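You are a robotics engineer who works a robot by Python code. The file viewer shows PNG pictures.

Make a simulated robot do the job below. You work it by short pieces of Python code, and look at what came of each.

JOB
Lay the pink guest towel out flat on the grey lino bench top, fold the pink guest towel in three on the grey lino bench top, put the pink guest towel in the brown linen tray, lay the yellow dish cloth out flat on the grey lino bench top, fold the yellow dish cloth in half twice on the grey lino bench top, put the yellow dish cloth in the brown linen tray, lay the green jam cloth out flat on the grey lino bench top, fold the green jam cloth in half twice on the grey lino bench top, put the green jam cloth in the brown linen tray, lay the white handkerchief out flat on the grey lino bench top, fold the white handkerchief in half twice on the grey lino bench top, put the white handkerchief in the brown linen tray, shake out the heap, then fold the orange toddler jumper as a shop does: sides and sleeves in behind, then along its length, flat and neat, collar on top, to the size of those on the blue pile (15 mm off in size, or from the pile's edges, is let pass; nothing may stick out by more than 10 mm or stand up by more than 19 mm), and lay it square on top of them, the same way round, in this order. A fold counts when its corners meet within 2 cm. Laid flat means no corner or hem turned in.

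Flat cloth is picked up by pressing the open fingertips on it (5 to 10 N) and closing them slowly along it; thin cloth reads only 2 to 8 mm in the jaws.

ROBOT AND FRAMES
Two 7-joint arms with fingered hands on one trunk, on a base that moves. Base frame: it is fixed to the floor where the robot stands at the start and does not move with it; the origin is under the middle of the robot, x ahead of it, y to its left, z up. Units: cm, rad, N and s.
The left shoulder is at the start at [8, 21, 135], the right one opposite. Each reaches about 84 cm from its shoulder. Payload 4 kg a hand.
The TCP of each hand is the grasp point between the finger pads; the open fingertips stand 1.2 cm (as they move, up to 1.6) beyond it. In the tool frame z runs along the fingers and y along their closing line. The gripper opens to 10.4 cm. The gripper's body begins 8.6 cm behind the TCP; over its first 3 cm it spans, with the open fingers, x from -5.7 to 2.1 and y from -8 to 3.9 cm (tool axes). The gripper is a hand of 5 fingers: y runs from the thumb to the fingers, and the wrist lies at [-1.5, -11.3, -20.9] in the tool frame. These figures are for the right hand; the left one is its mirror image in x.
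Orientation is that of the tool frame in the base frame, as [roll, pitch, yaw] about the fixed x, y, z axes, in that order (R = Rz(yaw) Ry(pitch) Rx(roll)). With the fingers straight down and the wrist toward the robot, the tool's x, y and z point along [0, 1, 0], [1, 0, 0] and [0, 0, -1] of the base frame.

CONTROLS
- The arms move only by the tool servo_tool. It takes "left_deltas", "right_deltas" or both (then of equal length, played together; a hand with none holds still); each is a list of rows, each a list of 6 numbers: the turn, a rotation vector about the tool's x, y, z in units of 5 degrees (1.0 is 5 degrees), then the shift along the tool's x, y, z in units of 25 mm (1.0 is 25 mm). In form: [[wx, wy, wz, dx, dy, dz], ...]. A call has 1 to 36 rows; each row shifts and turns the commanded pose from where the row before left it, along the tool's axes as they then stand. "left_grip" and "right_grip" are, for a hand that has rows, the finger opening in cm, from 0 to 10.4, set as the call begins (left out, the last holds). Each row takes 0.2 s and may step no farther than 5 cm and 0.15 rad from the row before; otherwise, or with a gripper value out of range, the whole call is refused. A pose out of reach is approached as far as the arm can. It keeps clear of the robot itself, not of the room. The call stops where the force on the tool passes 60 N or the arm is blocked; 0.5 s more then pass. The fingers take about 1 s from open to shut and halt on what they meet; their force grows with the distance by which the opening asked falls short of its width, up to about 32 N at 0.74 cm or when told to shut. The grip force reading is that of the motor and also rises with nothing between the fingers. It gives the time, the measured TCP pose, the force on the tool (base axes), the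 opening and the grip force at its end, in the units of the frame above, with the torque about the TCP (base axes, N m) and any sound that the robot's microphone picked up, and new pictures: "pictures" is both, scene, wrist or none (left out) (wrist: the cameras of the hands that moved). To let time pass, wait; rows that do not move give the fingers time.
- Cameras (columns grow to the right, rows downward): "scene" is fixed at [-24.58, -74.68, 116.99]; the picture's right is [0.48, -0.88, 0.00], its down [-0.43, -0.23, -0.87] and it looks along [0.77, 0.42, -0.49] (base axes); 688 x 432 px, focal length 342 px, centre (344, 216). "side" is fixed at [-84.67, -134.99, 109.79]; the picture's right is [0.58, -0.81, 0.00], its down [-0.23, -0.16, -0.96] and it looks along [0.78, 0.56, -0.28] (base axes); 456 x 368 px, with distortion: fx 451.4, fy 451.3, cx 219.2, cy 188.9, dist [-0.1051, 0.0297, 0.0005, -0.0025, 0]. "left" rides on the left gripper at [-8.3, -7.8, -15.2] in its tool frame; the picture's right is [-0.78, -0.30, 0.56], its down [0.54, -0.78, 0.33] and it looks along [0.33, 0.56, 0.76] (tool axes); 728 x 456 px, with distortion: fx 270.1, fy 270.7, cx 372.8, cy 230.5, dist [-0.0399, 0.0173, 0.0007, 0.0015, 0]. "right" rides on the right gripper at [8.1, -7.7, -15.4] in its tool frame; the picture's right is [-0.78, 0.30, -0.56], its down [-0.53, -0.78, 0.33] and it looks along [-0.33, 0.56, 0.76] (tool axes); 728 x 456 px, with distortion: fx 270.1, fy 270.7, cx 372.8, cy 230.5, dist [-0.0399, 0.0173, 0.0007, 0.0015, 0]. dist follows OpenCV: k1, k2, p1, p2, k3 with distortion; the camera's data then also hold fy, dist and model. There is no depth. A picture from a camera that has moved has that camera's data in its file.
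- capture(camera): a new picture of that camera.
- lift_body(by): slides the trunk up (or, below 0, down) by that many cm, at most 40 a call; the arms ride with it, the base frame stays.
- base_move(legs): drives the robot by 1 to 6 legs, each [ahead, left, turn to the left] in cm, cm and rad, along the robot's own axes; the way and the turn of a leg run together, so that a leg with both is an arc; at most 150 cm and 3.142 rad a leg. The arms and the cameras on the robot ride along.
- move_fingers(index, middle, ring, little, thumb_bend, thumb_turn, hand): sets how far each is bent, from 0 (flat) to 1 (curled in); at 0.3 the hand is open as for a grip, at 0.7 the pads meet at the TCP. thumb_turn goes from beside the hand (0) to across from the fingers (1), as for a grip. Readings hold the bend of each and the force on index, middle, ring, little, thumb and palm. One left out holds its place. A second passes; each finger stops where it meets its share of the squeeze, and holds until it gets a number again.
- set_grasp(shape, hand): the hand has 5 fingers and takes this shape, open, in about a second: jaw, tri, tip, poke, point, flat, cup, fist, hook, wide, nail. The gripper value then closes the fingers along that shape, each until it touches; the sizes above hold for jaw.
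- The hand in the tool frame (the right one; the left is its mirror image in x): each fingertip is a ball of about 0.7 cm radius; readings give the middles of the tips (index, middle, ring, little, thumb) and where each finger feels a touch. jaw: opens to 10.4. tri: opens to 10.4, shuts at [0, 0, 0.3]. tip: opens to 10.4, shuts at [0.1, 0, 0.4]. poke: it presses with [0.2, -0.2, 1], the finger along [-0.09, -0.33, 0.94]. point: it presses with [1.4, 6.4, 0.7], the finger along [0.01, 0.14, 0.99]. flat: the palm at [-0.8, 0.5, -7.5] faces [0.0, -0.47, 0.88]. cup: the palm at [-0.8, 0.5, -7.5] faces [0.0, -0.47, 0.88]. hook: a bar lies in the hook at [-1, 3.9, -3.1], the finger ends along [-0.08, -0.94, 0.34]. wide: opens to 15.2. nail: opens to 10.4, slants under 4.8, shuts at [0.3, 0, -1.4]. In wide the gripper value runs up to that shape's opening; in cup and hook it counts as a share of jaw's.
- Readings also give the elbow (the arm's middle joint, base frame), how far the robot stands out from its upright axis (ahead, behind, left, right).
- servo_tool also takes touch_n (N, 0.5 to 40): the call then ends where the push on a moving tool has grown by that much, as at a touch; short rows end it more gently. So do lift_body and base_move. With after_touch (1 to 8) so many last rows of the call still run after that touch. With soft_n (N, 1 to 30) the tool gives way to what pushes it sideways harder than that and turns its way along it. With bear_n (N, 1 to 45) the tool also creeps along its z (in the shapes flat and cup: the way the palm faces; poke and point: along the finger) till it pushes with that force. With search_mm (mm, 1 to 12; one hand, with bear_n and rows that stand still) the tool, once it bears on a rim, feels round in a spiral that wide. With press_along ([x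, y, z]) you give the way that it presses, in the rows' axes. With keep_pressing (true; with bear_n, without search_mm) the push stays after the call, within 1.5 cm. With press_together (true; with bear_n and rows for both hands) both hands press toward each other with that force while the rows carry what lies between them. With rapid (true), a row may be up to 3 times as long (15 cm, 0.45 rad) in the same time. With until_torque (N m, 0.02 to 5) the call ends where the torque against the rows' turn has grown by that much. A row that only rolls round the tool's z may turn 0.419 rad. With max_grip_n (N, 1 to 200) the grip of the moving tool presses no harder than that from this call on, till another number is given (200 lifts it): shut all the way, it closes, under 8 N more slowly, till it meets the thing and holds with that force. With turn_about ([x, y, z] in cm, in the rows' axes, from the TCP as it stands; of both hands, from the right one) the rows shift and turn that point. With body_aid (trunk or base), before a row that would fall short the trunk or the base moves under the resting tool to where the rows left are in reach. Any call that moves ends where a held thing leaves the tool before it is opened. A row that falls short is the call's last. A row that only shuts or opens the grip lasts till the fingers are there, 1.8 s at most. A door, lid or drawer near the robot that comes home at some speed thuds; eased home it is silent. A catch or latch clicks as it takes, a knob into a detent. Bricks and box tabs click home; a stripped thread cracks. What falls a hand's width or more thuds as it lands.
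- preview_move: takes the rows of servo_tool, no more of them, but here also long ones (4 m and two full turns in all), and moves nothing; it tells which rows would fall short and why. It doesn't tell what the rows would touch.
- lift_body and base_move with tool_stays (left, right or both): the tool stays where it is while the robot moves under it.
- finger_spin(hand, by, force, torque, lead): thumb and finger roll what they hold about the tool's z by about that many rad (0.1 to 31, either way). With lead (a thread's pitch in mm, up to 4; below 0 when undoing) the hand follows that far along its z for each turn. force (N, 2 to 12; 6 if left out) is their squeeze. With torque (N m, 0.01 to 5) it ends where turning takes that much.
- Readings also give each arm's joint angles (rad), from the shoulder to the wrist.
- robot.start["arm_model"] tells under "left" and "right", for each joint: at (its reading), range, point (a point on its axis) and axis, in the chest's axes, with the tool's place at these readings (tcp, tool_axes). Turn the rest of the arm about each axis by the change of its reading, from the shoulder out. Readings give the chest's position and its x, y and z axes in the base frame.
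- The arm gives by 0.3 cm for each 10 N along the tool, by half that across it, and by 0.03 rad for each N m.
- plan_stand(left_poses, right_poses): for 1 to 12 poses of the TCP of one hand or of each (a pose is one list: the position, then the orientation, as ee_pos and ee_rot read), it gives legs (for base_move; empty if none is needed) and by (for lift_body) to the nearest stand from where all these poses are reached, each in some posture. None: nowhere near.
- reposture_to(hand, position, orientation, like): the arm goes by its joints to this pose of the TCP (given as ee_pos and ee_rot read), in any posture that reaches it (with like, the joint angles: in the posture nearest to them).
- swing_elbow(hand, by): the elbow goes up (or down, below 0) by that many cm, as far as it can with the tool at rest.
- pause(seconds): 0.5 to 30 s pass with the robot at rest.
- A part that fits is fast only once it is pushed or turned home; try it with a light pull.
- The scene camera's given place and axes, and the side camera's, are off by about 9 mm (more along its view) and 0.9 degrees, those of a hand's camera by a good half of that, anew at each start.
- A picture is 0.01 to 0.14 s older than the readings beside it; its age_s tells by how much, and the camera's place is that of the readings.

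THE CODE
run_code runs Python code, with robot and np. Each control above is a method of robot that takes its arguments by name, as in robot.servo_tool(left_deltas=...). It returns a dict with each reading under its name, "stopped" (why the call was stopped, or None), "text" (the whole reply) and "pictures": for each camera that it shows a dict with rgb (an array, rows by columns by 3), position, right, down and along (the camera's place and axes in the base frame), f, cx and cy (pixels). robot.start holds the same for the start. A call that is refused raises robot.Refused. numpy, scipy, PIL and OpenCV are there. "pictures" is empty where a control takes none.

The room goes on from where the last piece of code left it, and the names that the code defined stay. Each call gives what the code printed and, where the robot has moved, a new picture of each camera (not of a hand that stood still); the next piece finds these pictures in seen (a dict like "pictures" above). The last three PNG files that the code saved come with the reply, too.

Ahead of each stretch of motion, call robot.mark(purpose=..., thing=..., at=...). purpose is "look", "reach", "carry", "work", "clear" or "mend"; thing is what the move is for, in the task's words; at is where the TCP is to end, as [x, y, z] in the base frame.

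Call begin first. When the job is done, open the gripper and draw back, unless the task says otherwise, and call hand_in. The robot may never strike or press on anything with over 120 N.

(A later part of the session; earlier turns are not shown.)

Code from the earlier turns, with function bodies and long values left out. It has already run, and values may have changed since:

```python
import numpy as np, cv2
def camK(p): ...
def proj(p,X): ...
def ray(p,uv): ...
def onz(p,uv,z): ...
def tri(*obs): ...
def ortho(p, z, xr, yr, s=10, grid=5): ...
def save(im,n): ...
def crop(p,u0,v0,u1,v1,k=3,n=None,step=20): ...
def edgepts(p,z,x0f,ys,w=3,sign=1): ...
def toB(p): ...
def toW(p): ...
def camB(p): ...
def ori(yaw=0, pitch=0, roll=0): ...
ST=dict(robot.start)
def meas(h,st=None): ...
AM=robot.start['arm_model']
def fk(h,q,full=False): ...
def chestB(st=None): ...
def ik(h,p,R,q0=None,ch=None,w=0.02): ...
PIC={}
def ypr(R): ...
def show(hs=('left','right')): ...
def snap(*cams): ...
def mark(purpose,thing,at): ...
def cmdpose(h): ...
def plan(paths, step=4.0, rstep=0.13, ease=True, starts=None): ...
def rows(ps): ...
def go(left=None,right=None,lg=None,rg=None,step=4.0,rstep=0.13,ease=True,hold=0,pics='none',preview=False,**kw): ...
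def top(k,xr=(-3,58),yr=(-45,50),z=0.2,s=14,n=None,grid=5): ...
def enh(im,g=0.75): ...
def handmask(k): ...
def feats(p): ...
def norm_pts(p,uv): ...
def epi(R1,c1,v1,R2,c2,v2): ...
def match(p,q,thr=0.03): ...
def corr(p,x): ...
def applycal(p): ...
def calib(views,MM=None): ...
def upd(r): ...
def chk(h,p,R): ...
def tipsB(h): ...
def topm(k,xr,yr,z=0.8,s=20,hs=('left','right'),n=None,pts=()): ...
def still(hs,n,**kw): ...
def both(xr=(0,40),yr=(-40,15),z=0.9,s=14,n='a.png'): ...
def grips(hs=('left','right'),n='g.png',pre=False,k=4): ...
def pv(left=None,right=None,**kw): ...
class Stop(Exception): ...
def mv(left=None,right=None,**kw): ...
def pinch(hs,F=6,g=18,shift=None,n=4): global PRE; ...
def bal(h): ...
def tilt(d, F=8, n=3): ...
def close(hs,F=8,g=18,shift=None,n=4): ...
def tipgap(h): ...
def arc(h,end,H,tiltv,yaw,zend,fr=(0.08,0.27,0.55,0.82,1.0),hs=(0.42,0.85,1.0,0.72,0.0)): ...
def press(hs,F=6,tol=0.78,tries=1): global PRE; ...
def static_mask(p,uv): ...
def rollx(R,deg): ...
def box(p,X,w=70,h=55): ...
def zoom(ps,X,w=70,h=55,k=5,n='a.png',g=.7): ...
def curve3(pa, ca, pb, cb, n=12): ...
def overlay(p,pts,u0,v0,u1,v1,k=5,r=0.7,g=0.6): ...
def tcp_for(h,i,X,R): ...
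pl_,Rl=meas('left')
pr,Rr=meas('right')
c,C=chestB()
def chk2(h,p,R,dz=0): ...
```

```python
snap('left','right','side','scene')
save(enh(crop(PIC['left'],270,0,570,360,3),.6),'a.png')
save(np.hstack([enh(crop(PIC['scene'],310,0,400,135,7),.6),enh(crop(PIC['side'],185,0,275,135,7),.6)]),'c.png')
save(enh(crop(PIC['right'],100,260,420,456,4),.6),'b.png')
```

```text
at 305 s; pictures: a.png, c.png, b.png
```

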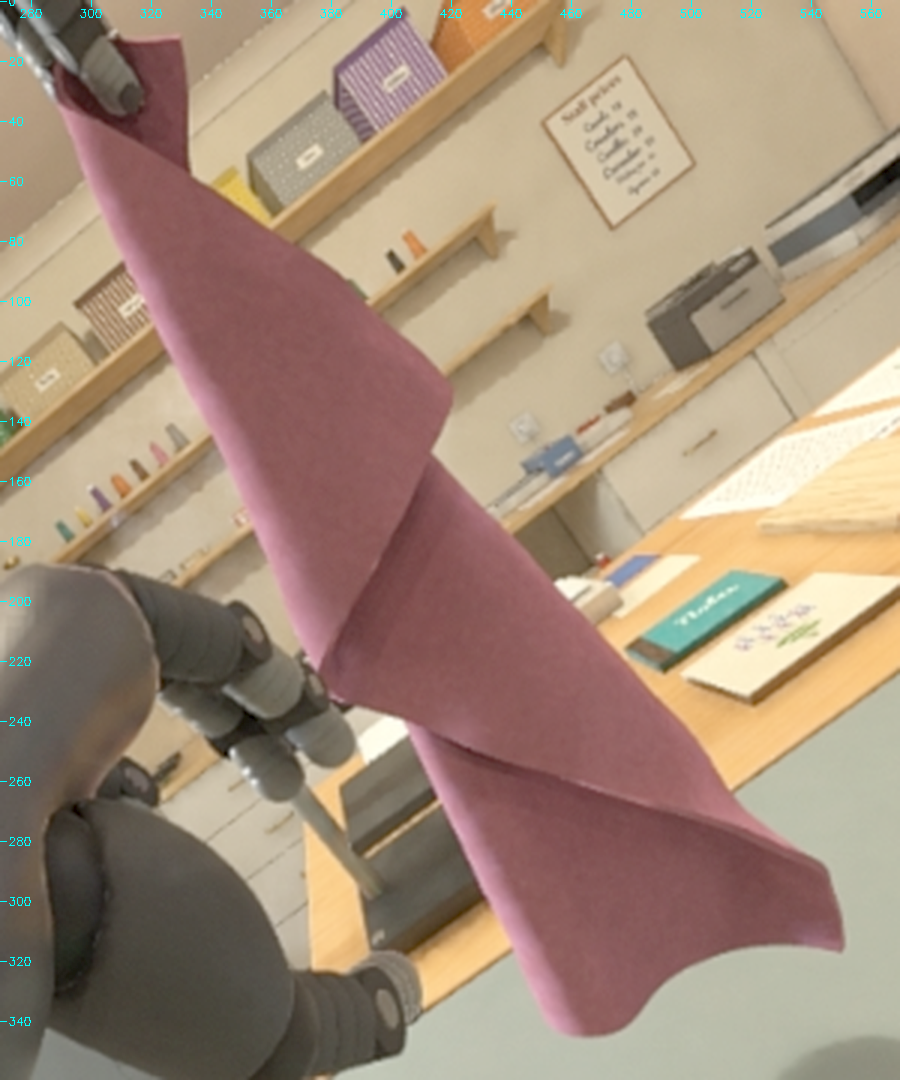

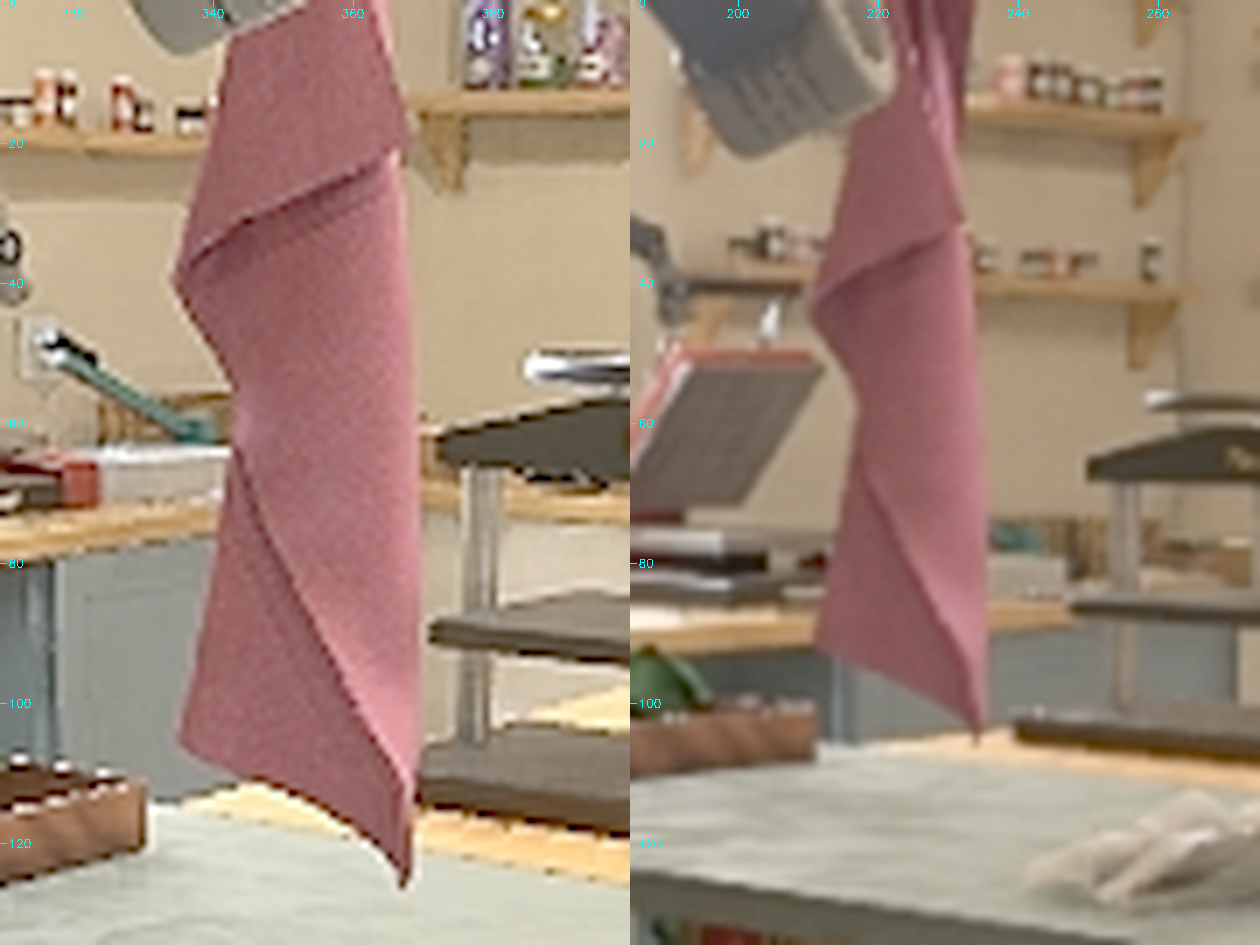

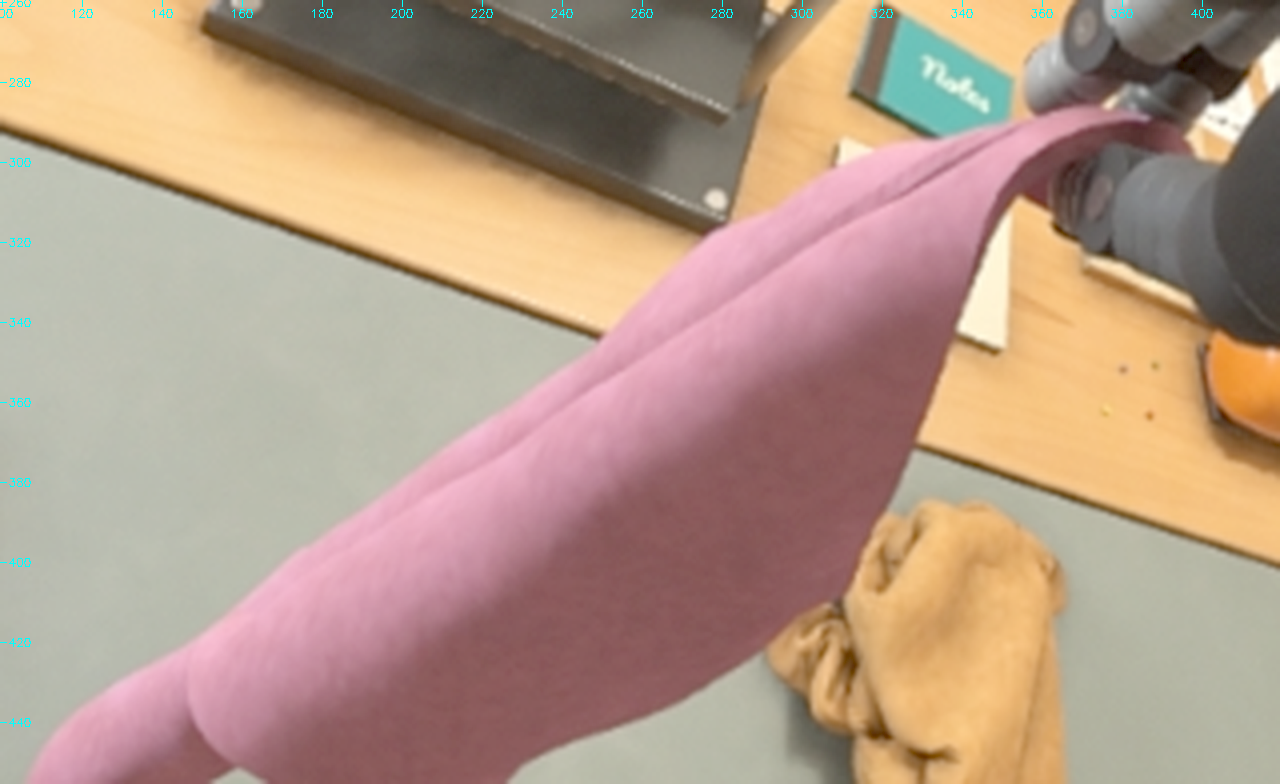

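```python
L,Rr_,S,D=PIC['left'],PIC['right'],PIC['scene'],PIC['side']
print('cams',L['position'].round(1),Rr_['position'].round(1),S['position'].round(1),D['position'].round(1))
print('C',*tri((L,(551,316)),(S,(367,126.5)),(D,(234,105.5))))
print('B',*tri((L,(420,131)),(S,(368,19)),(D,(232,31))))
print('fold',*tri((L,(376,222)),(S,(335,40)),(D,(210,45))))
print('A',*tri((L,(330,13)),(Rr_,(396,297))))
hemL=[(300,42),(333,58),(365,80),(395,103),(412,118),(420,131)]
hemR=[(355,302),(345,318),(335,348),(325,378),(310,406),(290,421),(270,432),(245,443),(228,450)]
print(curve3(L,hemL,Rr_,hemR,8).round(1))
sideL=[(420,133),(413,151),(400,178),(388,200),(377,221)]
sideS=[(368,19),(362,23),(352,28),(343,33),(335,40)]
print(curve3(L,sideL,S,sideS,6).round(1))
```

```text
cams [-2.8 -5.5 34.9] [19.6 -1.5 64.2] [-64.9 -77.4  32.2] [-115.7 -145.7   24.6]
C [ 31.35591468 -14.65722485   3.50279006] [0.7, 0.44, 0.34]
B [ 29.9006603  -14.37228243  34.75600366] [0.88, 0.34, 0.57]
fold [28.01530832 -3.68115929 29.38827417] [1.25, 0.49, 0.76]
A [ 32.71950501 -14.19818433  52.78635949] [0.57, 0.57]
[[ 25.1  -8.9  49. ]
 [ 31.5 -10.9  50.1]
 [ 33.9 -12.4  48.8]
 [ 35.2 -13.5  46.7]
 [ 36.1 -14.6  44.3]
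 [ 28.6 -13.5  40.2]
 [ 29.1 -14.2  38. ]
 [ 29.  -14.2  35.6]]
[[ 29.9 -14.3  34.9]
 [ 31.6 -12.7  34.3]
 [ 31.3 -10.6  33.2]
 [ 30.6  -8.3  32.3]
 [ 30.4  -6.1  31.3]
 [ 30.5  -3.9  30.3]]
at 305 s; pictures: none, as the robot has not moved
```

```python
def oridc(d,c):
    d=np.array(d,float); d/=np.linalg.norm(d); c=np.array(c,float); c-=d*(c@d); c/=np.linalg.norm(c)
    return np.c_[np.cross(c,d),c,d]
def arm(h,p,R,q0=None,dz=0):
    c,C=chestB(); q,e,pts=ik(h,p,R,q0=q0,ch=(c+[0,0,dz],C)); rg=np.array(AM[h]['range']); m=np.minimum(q-rg[:,0],rg[:,1]-q)
    cam=np.array(p)+R@np.array([8.1 if h=='right' else -8.3,-7.7,-15.3])
    print(h,np.round(p,0),'err %.1f'%e,'elb',pts[3].round(0),'wr',pts[5].round(0),'cam',cam.round(0),'q',q.round(2),'margin %.2f j%d'%(m.min(),m.argmin()))
    return q
for y,yaw in((0,-30),(-3,-30),(-3,-40)):
    arm('right',[33,y,53.5],ori(yaw,30))
for p in ([21,-2,35],[30,-2,35],[30,-5,35]):
    for cz in (0,0.5):
        arm('left',p,oridc([1,0,0],[0,1,cz]))
Rl=oridc([1,0,0],[0,1,0.35])
print(pv(left=[([21,-3,34],Rl)],right=[([33,-2,53.5],ori(-32,30))]))
print(pv(left=[([21,-3,34],Rl),([30,-3,35],Rl)],right=[([33,-2,53.5],ori(-32,30)),([33,-2,53.5],ori(-32,30))]))
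```

```text
right [33.  0. 54.] err 0.0 elb [  2. -15.  52.] wr [15.  9. 66.] cam [25. 14. 63.] q [-0.65  1.44 -0.58  0.68 -0.55 -1.73  1.16] margin 0.28 j5
right [33. -3. 54.] err 0.0 elb [  3. -17.  50.] wr [15.  6. 66.] cam [25. 11. 63.] q [-0.57  1.38 -0.57  0.85 -0.56 -1.76  1.09] margin 0.24 j5
right [33. -3. 54.] err 0.0 elb [  2. -14.  53.] wr [16.  9. 66.] cam [27. 12. 63.] q [-0.66  1.48 -0.57  0.57 -0.61 -1.81  1.24] margin 0.20 j5
left [21 -2 35] err 0.0 elb [-29.  -7.  34.] wr [  0. -13.  34.] cam [  6. -10.  43.] q [ 1.28 -0.67 -1.51  1.54  0.85  0.91  0.08] margin 0.48 j1
left [21 -2 35] err 0.0 elb [-29.  -3.  31.] wr [  0. -11.  29.] cam [  6. -13.  39.] q [ 1.25 -0.51 -1.5   1.44  0.63  1.   -0.01] margin 0.62 j0
left [30 -2 35] err 0.0 elb [-21.  -9.  35.] wr [  9. -13.  34.] cam [ 15. -10.  43.] q [ 1.74 -0.72 -1.78  1.27  0.79  0.84  0.11] margin 0.13 j0
left [30 -2 35] err 0.0 elb [-20.  -7.  33.] wr [  9. -11.  29.] cam [ 15. -13.  39.] q [ 1.77 -0.65 -1.75  1.18  0.37  0.9   0.14] margin 0.09 j0
left [30 -5 35] err 0.0 elb [-20. -11.  36.] wr [  9. -16.  34.] cam [ 15. -13.  43.] q [ 1.74 -0.8  -1.77  1.19  0.68  0.89  0.17] margin 0.12 j0
left [30 -5 35] err 0.0 elb [-20.  -9.  35.] wr [  9. -14.  29.] cam [ 15. -16.  39.] q [ 1.78 -0.73 -1.72  1.09  0.27  0.96  0.16] margin 0.09 j0
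True
True
at 305 s; pictures: scene, side
```

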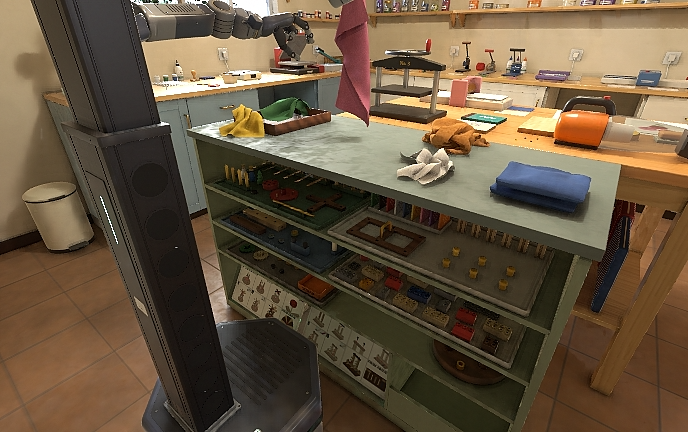

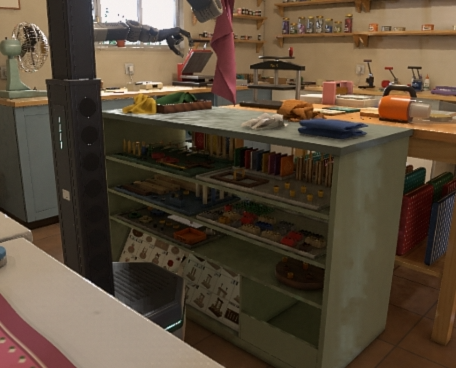

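```python
mark('mend','pink guest towel',[21,-3,34.5])
Rl=oridc([1,0,0],[0,1,0.25])
mv(left=[([21,-3,34.5],Rl)],right=[([33,-1,53.5],ori(-35,30))],hold=5,lg=5)
show()
snap('left','right','side','scene')
save(enh(crop(PIC['left'],220,80,520,380,3),.6),'a.png')
save(np.hstack([enh(crop(PIC['scene'],280,0,370,135,7),.6),enh(crop(PIC['side'],165,0,255,135,7),.6)]),'c.png')
```

```text
left p [20.92 -2.88 34.2 ] ypr [ 89.7  14.3 -89.9] F [0.4 0.2 0.4] gap 4.86 gf 0.0 ff [0.0, 0.0, 0.0, 0.1, 0.1, 0.0] elb [-17.  11.  28.]
right p [33.2  -1.22 53.55] ypr [-35.1  30.2   0.6] F [-0.6  1.1 -0.6] gap 0.0 gf 9.4 ff [0.0, 0.0, 0.1, 0.0, 0.0, 0.0] elb [  2. -14.  52.]
at 312 s; pictures: scene, right, left, side, a.png, c.png
```

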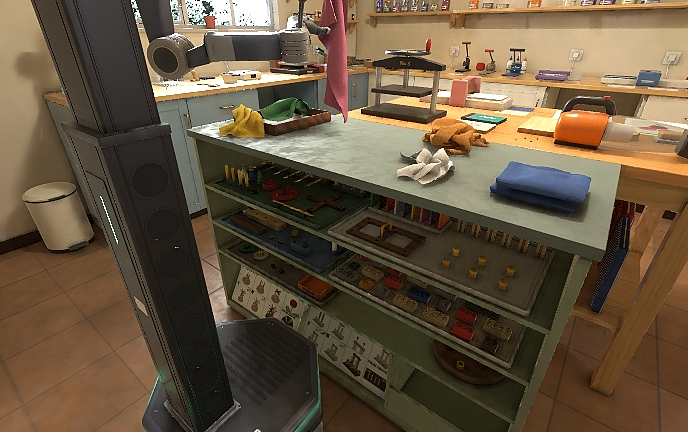

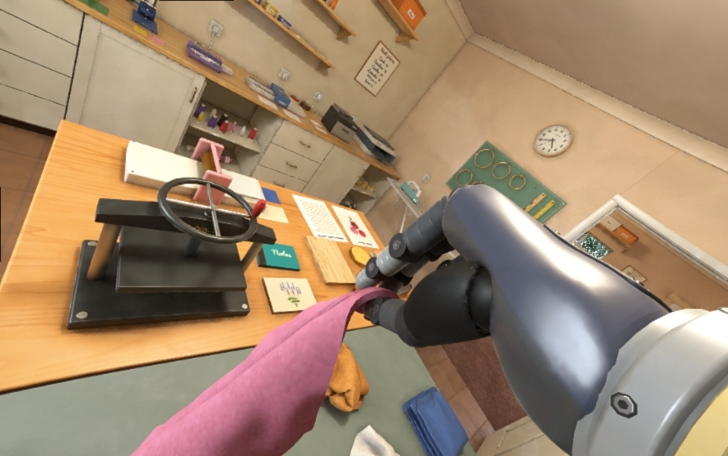

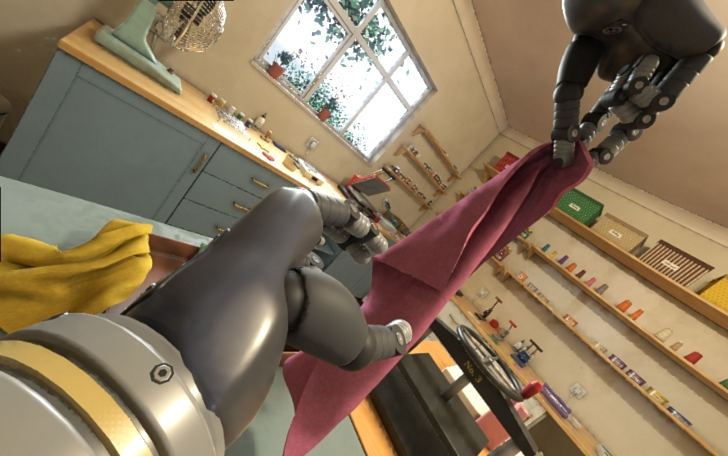

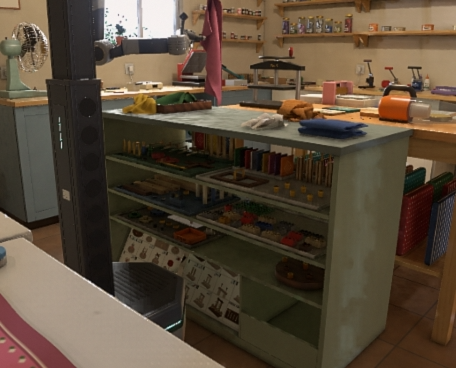

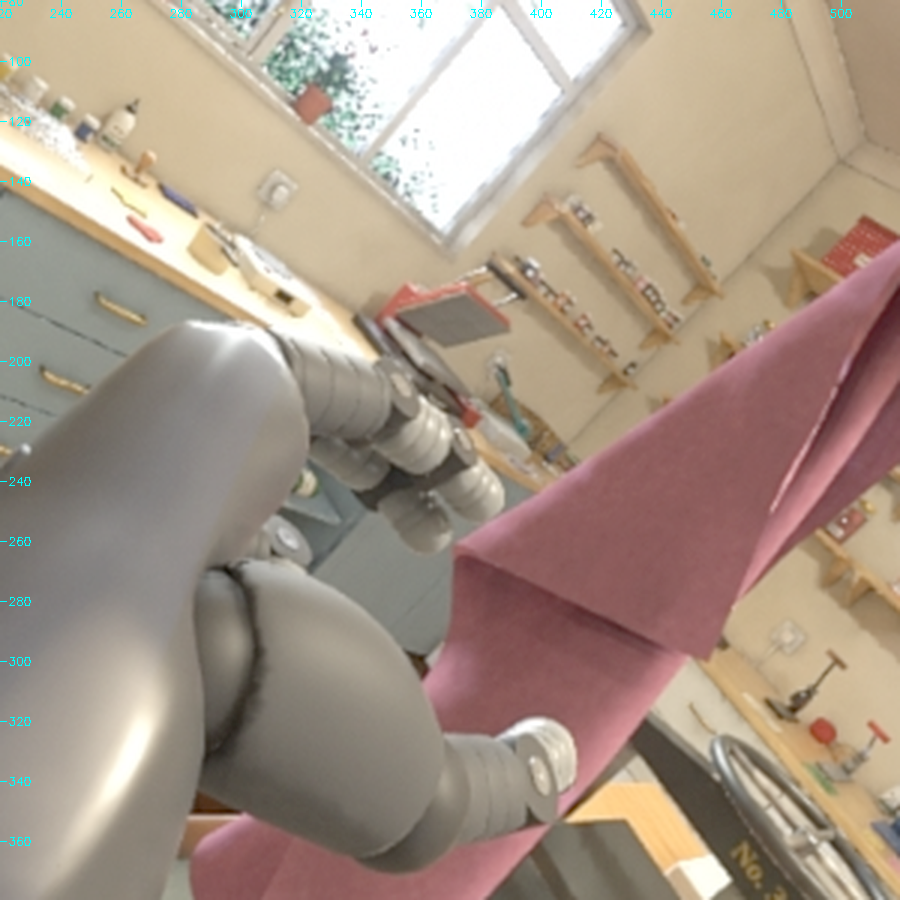

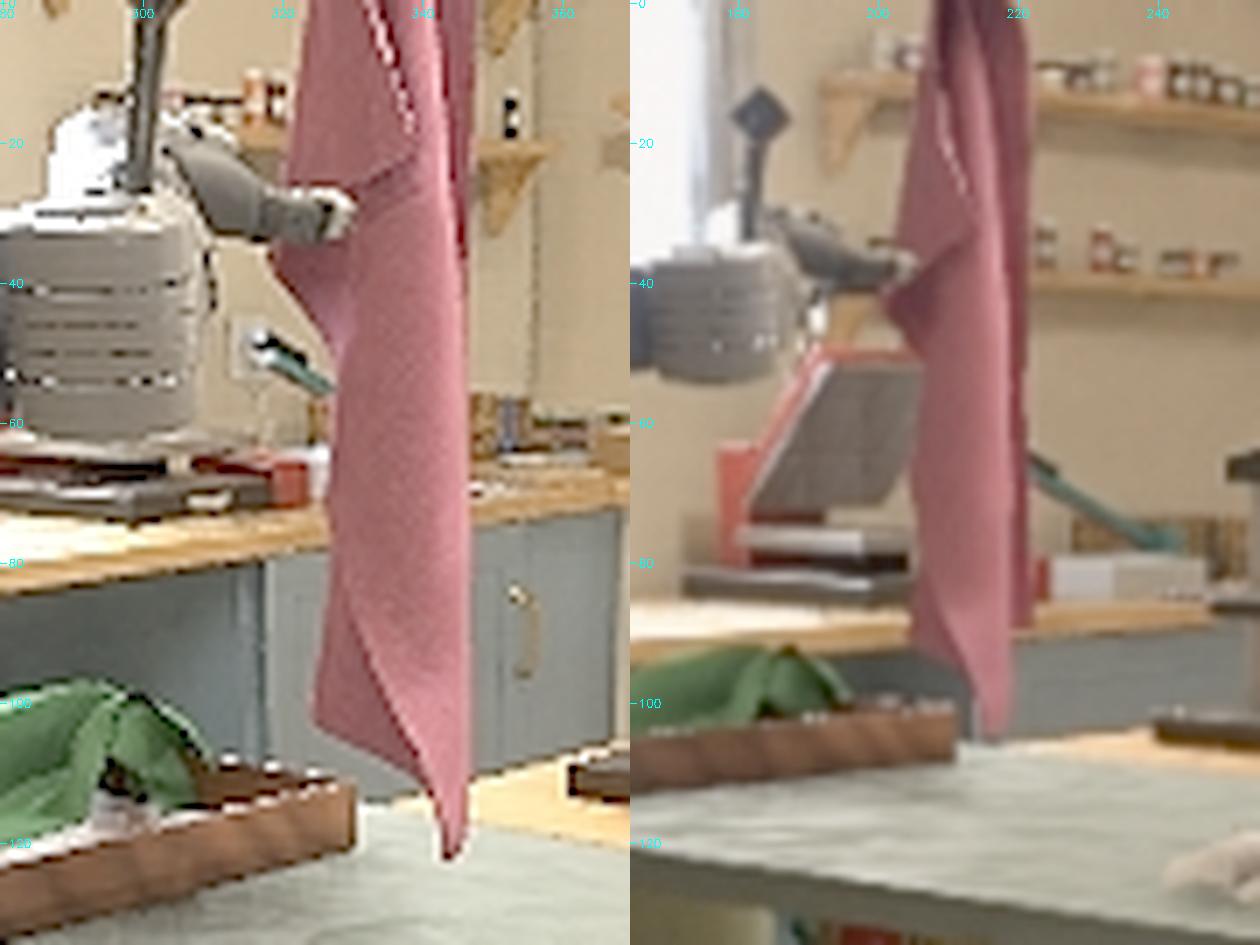

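```python
snap('left','side','scene')
L,S,D=PIC['left'],PIC['scene'],PIC['side']
T=tipsB('left'); print(T.round(1))
print(proj(S,T[4]),proj(D,T[4]))
save(np.hstack([enh(crop(S,310,0,360,50,14,step=10),.6),enh(crop(D,185,10,235,60,14,step=10),.6)]),'c.png')
save(enh(crop(L,420,200,520,320,8,step=10),.6),'a.png')
print('B',*tri((L,(455,299)),(S,(339.5,21)),(D,(213.5,33))))
print('B',*tri((L,(455,299)),(S,(339.5,21))))
```

```text
[[21.3  0.1 35.8]
 [21.4  0.4 34.2]
 [15.4 -2.9 31.7]
 [14.8 -2.7 30.6]
 [21.3 -6.1 33.4]]
[327.19019016  23.06802106] [203.0057115   32.92296518]
B [30.68142186 -3.53878269 34.56686909] [1.48, 0.58, 0.91]
B [30.94368987 -3.61147062 34.96836952] [1.03, 1.03]
at 313 s; pictures: c.png, a.png
```

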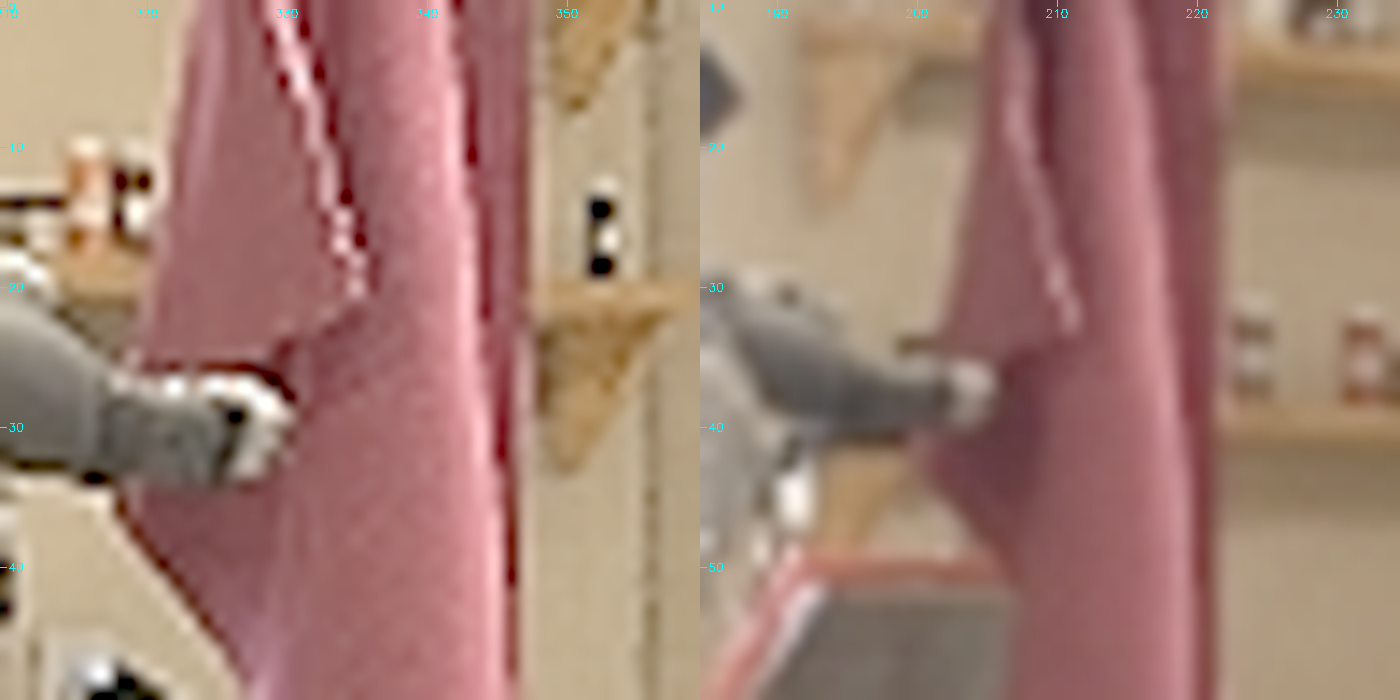

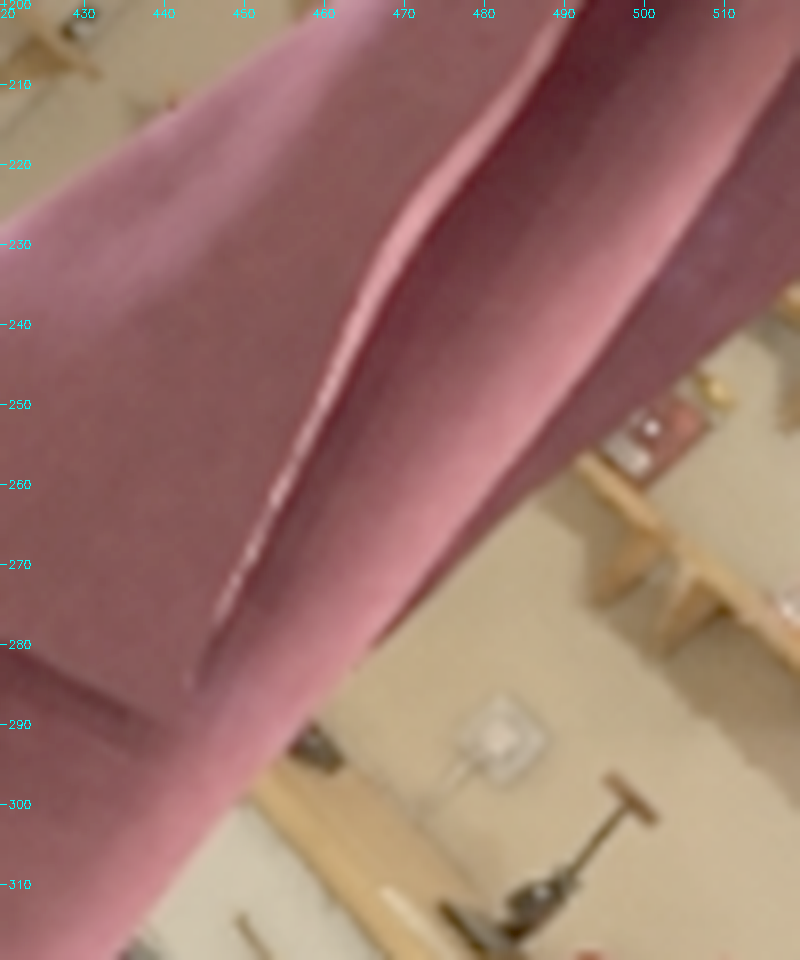

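```python
upd(robot.pause(seconds=2))
snap('left','side','scene'); L1=PIC['left']; snap('left')
L,S,D=PIC['left'],PIC['scene'],PIC['side']
save(np.hstack([enh(crop(S,310,0,360,50,14,step=10),.6),enh(crop(D,185,10,235,60,14,step=10),.6)]),'c.png')
save(np.hstack([enh(crop(p,360,200,520,340,5,step=10),.6) for p in (L1,L)]),'a.png')
```

```text
at 318 s; pictures: scene, side, c.png, a.png
```

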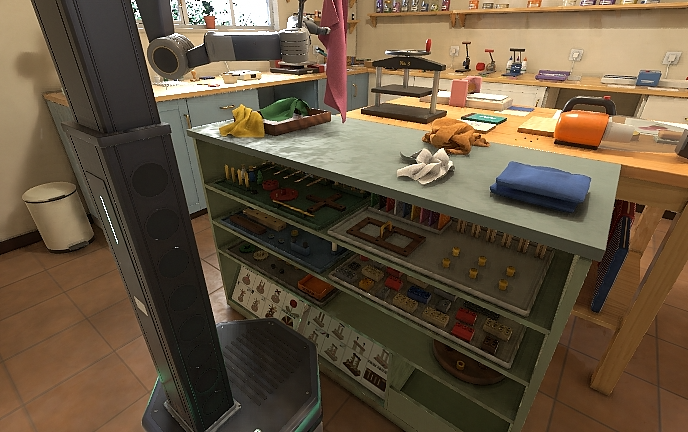

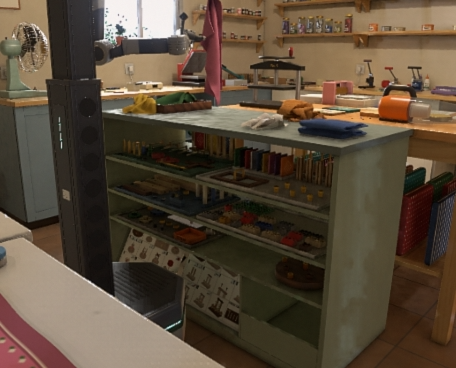

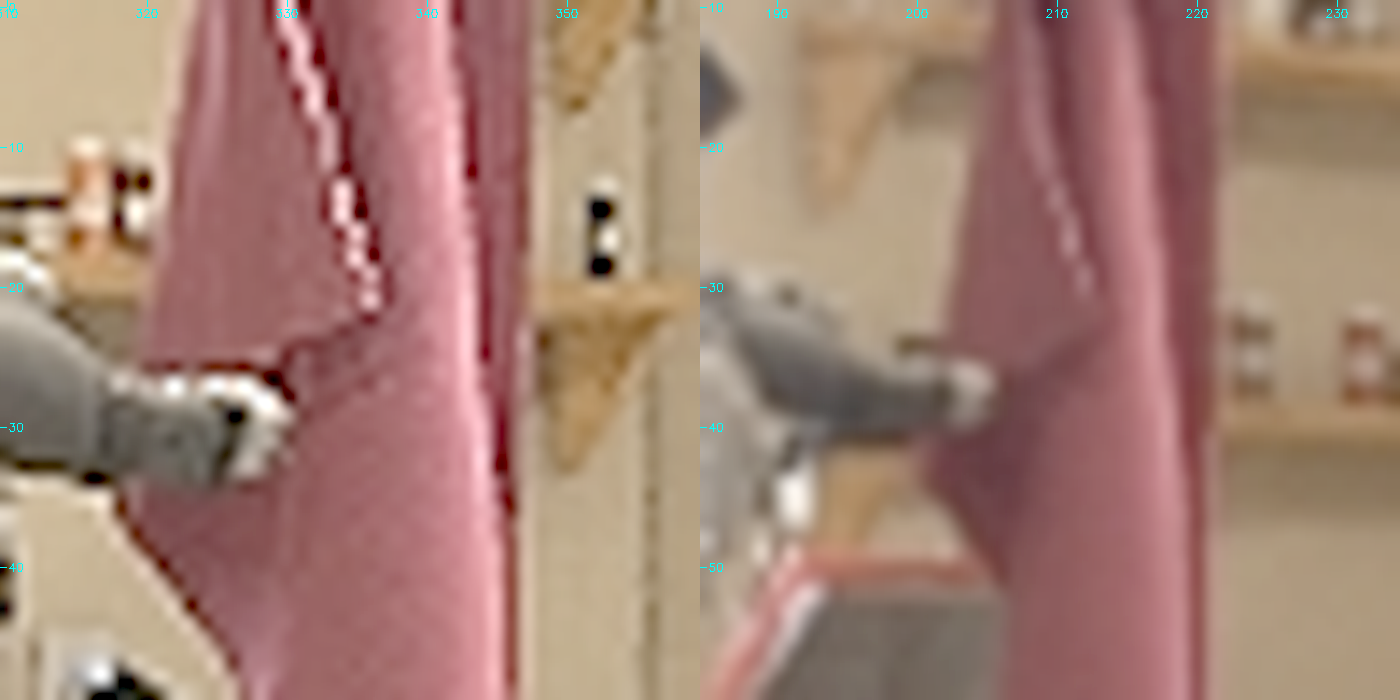

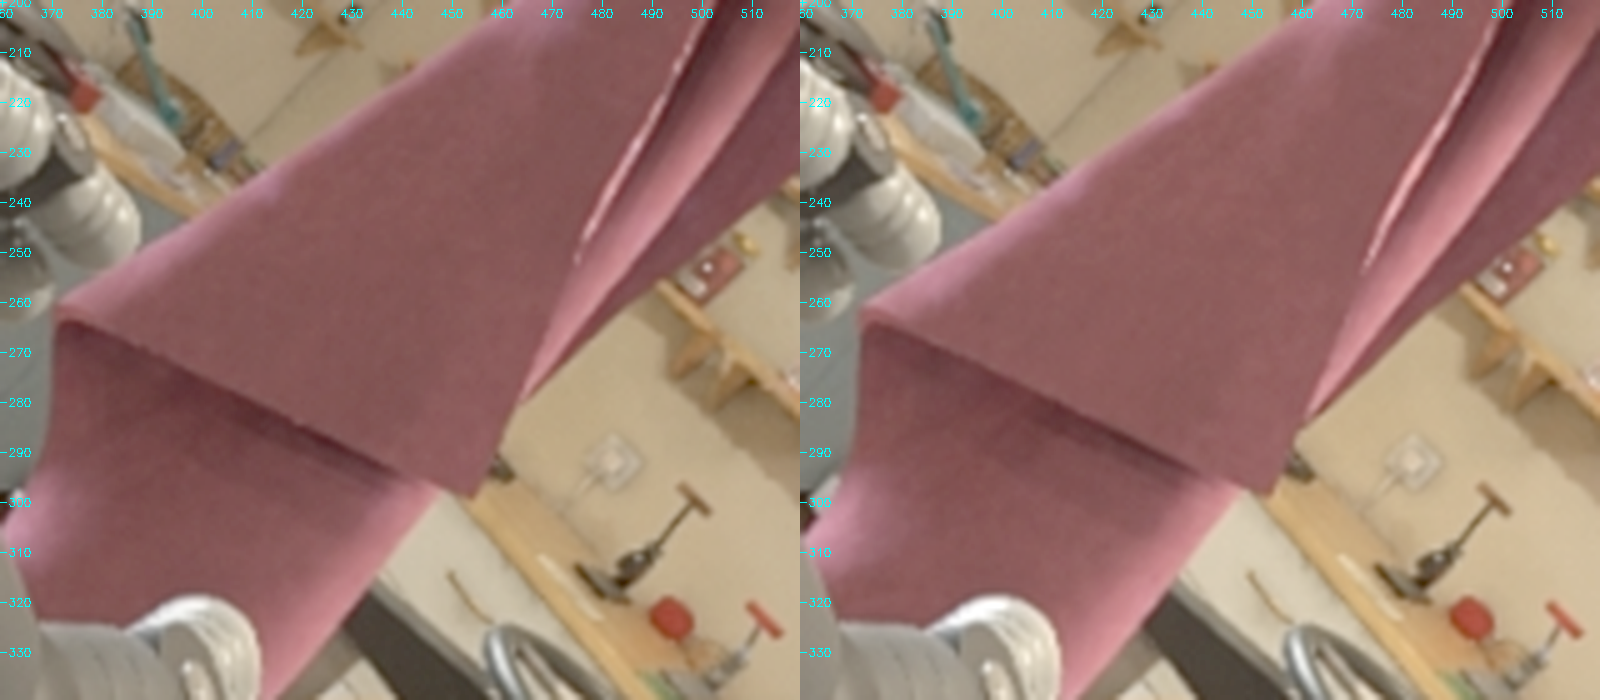

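```python
oS=np.array([0.3,6.4]); oD=np.array([0.3,4.8])
print('B',*tri((L,(454,299)),(S,np.array((336.7,21.5))-oS),(D,np.array((213,33))-oD)))
print('fold',*tri((L,(372,261)),(S,np.array((318,35.5))-oS),(D,np.array((200.3,43))-oD)))
hemL=[(454,299),(463,280),(474,253),(484,233),(499,205)]
hemS=np.array([(336.7,21.5),(335,16),(333,9),(329.5,0)])-oS
print(curve3(L,hemL,S,hemS,6).round(1))
sideL=[(454,299),(430,289),(400,275),(380,265)]
sideS=np.array([(336.7,21.5),(329,25),(322,30.5),(318,35.5)])-oS
print(curve3(L,sideL,S,sideS,6).round(1))
innerL=[(420,330),(447,297),(480,257),(500,228)]
innerS=np.array([(344.5,45),(343.5,30),(342.5,15),(341.5,0)])-oS
print(curve3(L,innerL,S,innerS,4).round(1))
```

```text
B [28.47377885 -4.42702324 35.8069815 ] [0.54, 0.56, 0.27]
fold [30.32849713  5.27228231 31.76465557] [0.09, 0.12, 0.15]
[[25.3 -5.7 36.8]
 [25.2 -5.2 38.3]
 [25.  -4.6 39.7]
 [25.  -4.  40.9]
 [25.4 -3.5 41.7]
 [23.8 -4.2 42.2]]
[[27.6 -4.8 36. ]
 [29.1 -3.2 35.5]
 [28.3 -2.1 35. ]
 [27.9 -0.8 34.4]
 [28.2  1.  33.6]
 [29.   3.3 32.6]]
[[32.7 -3.4 30.7]
 [33.1 -2.7 35.1]
 [33.3 -2.1 39.6]
 [33.8 -1.3 42.6]]
at 318 s; pictures: none, as the robot has not moved
```

```python
P2={k:PIC[k] for k in PIC}
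ph=np.radians(32); Rl=oridc([np.cos(ph),np.sin(ph),-0.05],[-np.sin(ph),np.cos(ph),-0.2])
w=[(tcp_for('left',4,X,Rl),Rl) for X in [(26,-8,37.6),(29.7,-6.2,38.0)]]
arm('left',*w[-1])
mark('mend','pink guest towel',w[-1][0])
mv(left=w,step=2.5,hold=1)
show(); T=tipsB('left'); print(T.round(1))
snap('left','side','scene','right')
L,S,D=PIC['left'],PIC['scene'],PIC['side']
save(overlay(L,T,310,190,490,380,5),'a.png')
save(np.hstack([enh(crop(S,305,0,365,50,12,step=10),.6),enh(crop(D,180,10,240,60,12,step=10),.6)]),'c.png')
```

```text
left [28. -4. 37.] err 0.0 elb [-5. -3. 37.] wr [ 16. -24.  39.] cam [ 18. -16.  48.] q [-0.68  0.87 -0.16  0.72  1.86  1.99  0.18] margin 0.02 j5
left p [27.75 -3.69 37.56] ypr [123.2 -11.4 -87. ] F [ 0.5  0.5 -0.1] gap 4.86 gf 0.0 ff [0.0, 0.1, 0.0, 0.0, 0.1, 0.1] elb [-6. -5. 36.]
right p [33.19 -1.27 53.56] ypr [-35.1  30.2   0.6] F [ 0.3 -0.2 -0.3] gap 0.0 gf 9.4 ff [0.1, 0.1, 0.0, 0.0, 0.0, 0.0] elb [  2. -14.  52.]
[[26.3 -0.6 37.7]
 [26.5 -1.  36.1]
 [23.6 -7.7 35.6]
 [23.3 -8.3 34.5]
 [29.9 -6.2 38.2]]
at 322 s; pictures: scene, left, side, a.png, c.png
```

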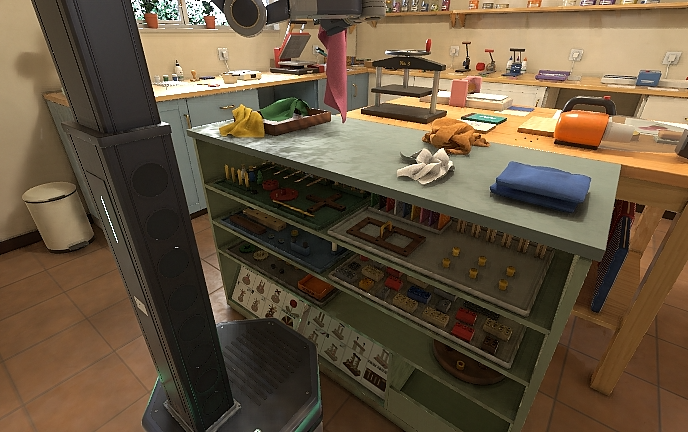

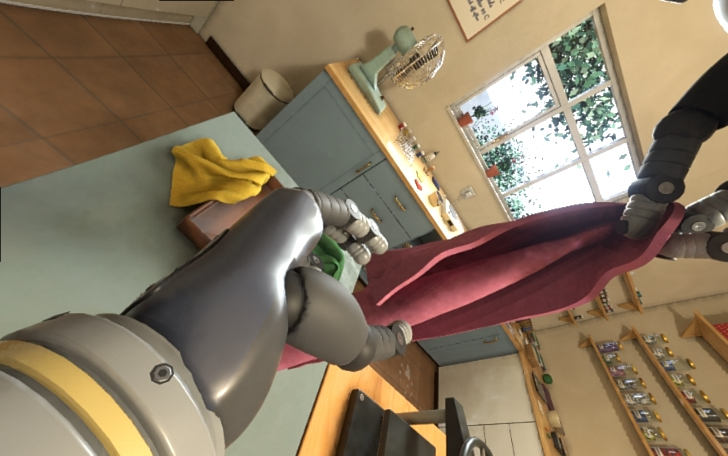

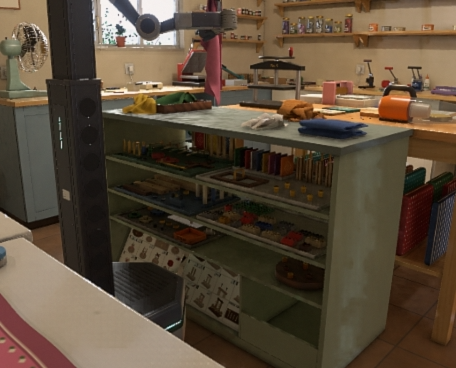

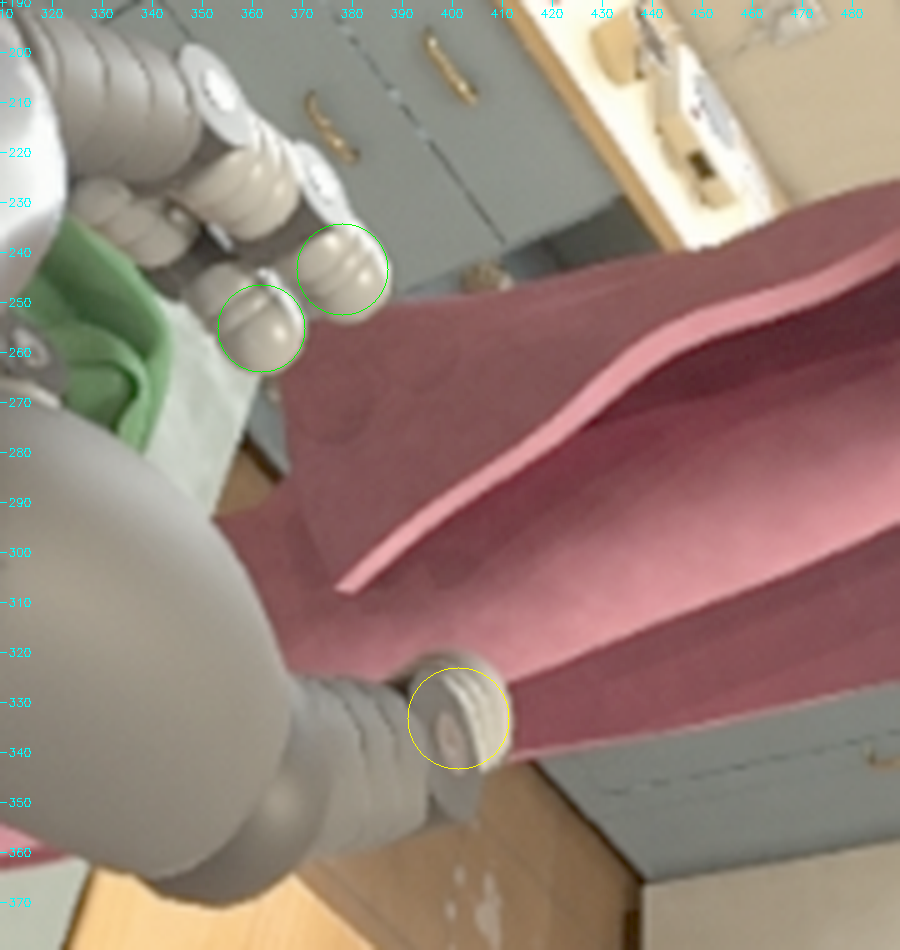

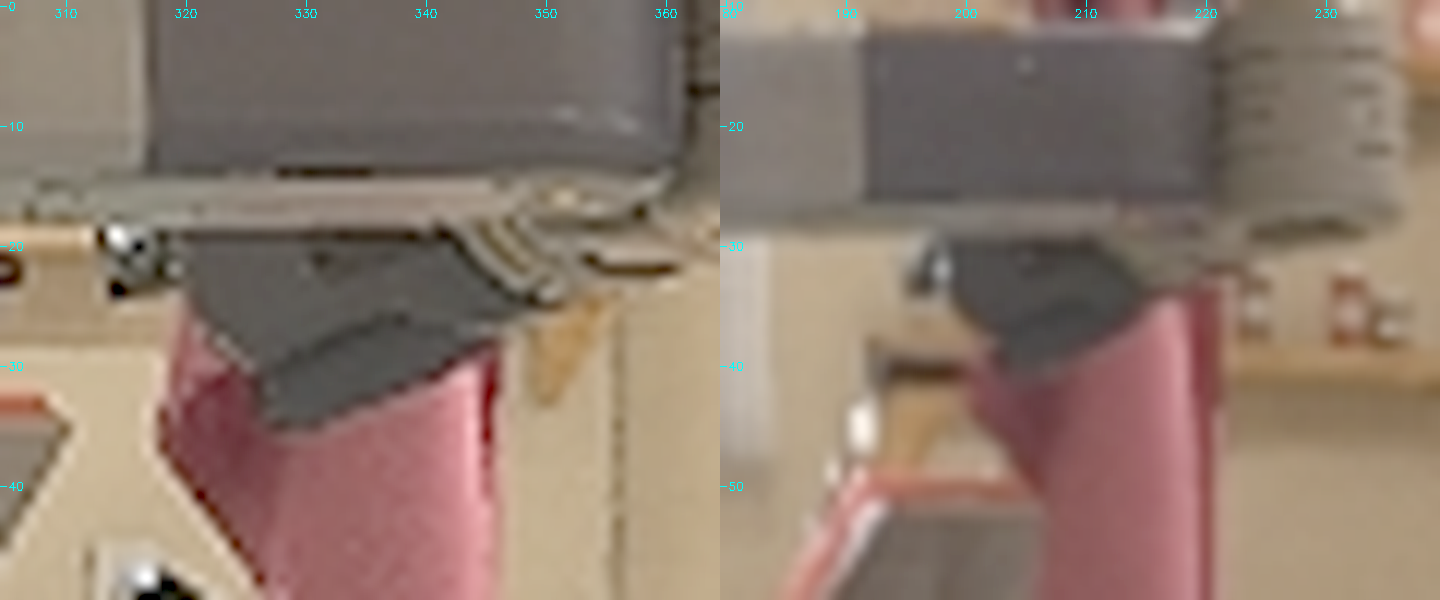

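```python
A=P2['left']
print('B',*tri((A,(454,299)),(L,(378,307))))
hemL=[(454,299),(463,280),(474,253),(484,233),(499,205)]
hem2=[(378,307),(395,293),(420,277),(440,259),(460,251),(490,238),(540,222)]
print(curve3(A,hemL,L,hem2,6).round(1))
print('fold',*tri((A,(372,261)),(L,(366,255))))
```

```text
B [29.03921456 -4.38738183 36.35152659] [0.24, 0.24]
[[29.  -4.4 36.4]
 [28.6 -4.  37.9]
 [28.7 -3.3 39.6]
 [28.4 -2.7 41.3]
 [28.7 -2.1 43. ]
 [29.2 -1.3 44.8]]
fold [30.25427493  5.35654039 31.77247615] [0.1, 0.1]
at 322 s; pictures: none, as the robot has not moved
```

```python
p,R=meas('left')
mv(left=[([28.95,-1.9,37.7],R)],lg=0,max_grip_n=9,step=1.0,hold=4)
show(); print(tipgap('left'),tipgap('right')); T=tipsB('left'); print(T.round(1))
snap('left')
save(overlay(PIC['left'],T,310,190,490,380,5),'a.png')
```

```text
left p [28.9  -1.77 37.74] ypr [123.1 -11.4 -87. ] F [ 0.5  0.3 -0.3] gap 0.0 gf 5.0 ff [0.1, 0.0, 0.0, 0.1, 0.0, 0.1] elb [-6. -4. 36.]
right p [33.2  -1.26 53.55] ypr [-35.1  30.2   0.6] F [-0.5  0.3 -0.4] gap 0.0 gf 9.8 ff [0.0, 0.2, 0.1, 0.0, 0.0, 0.0] elb [  2. -14.  52.]
[1.38, 1.54] [1.28, 1.53]
[[29.  -1.1 38.6]
 [29.2 -1.3 36.8]
 [24.7 -5.7 35.7]
 [24.4 -6.4 34.7]
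 [30.  -2.4 37.9]]
at 324 s; pictures: scene, left, side, a.png
```

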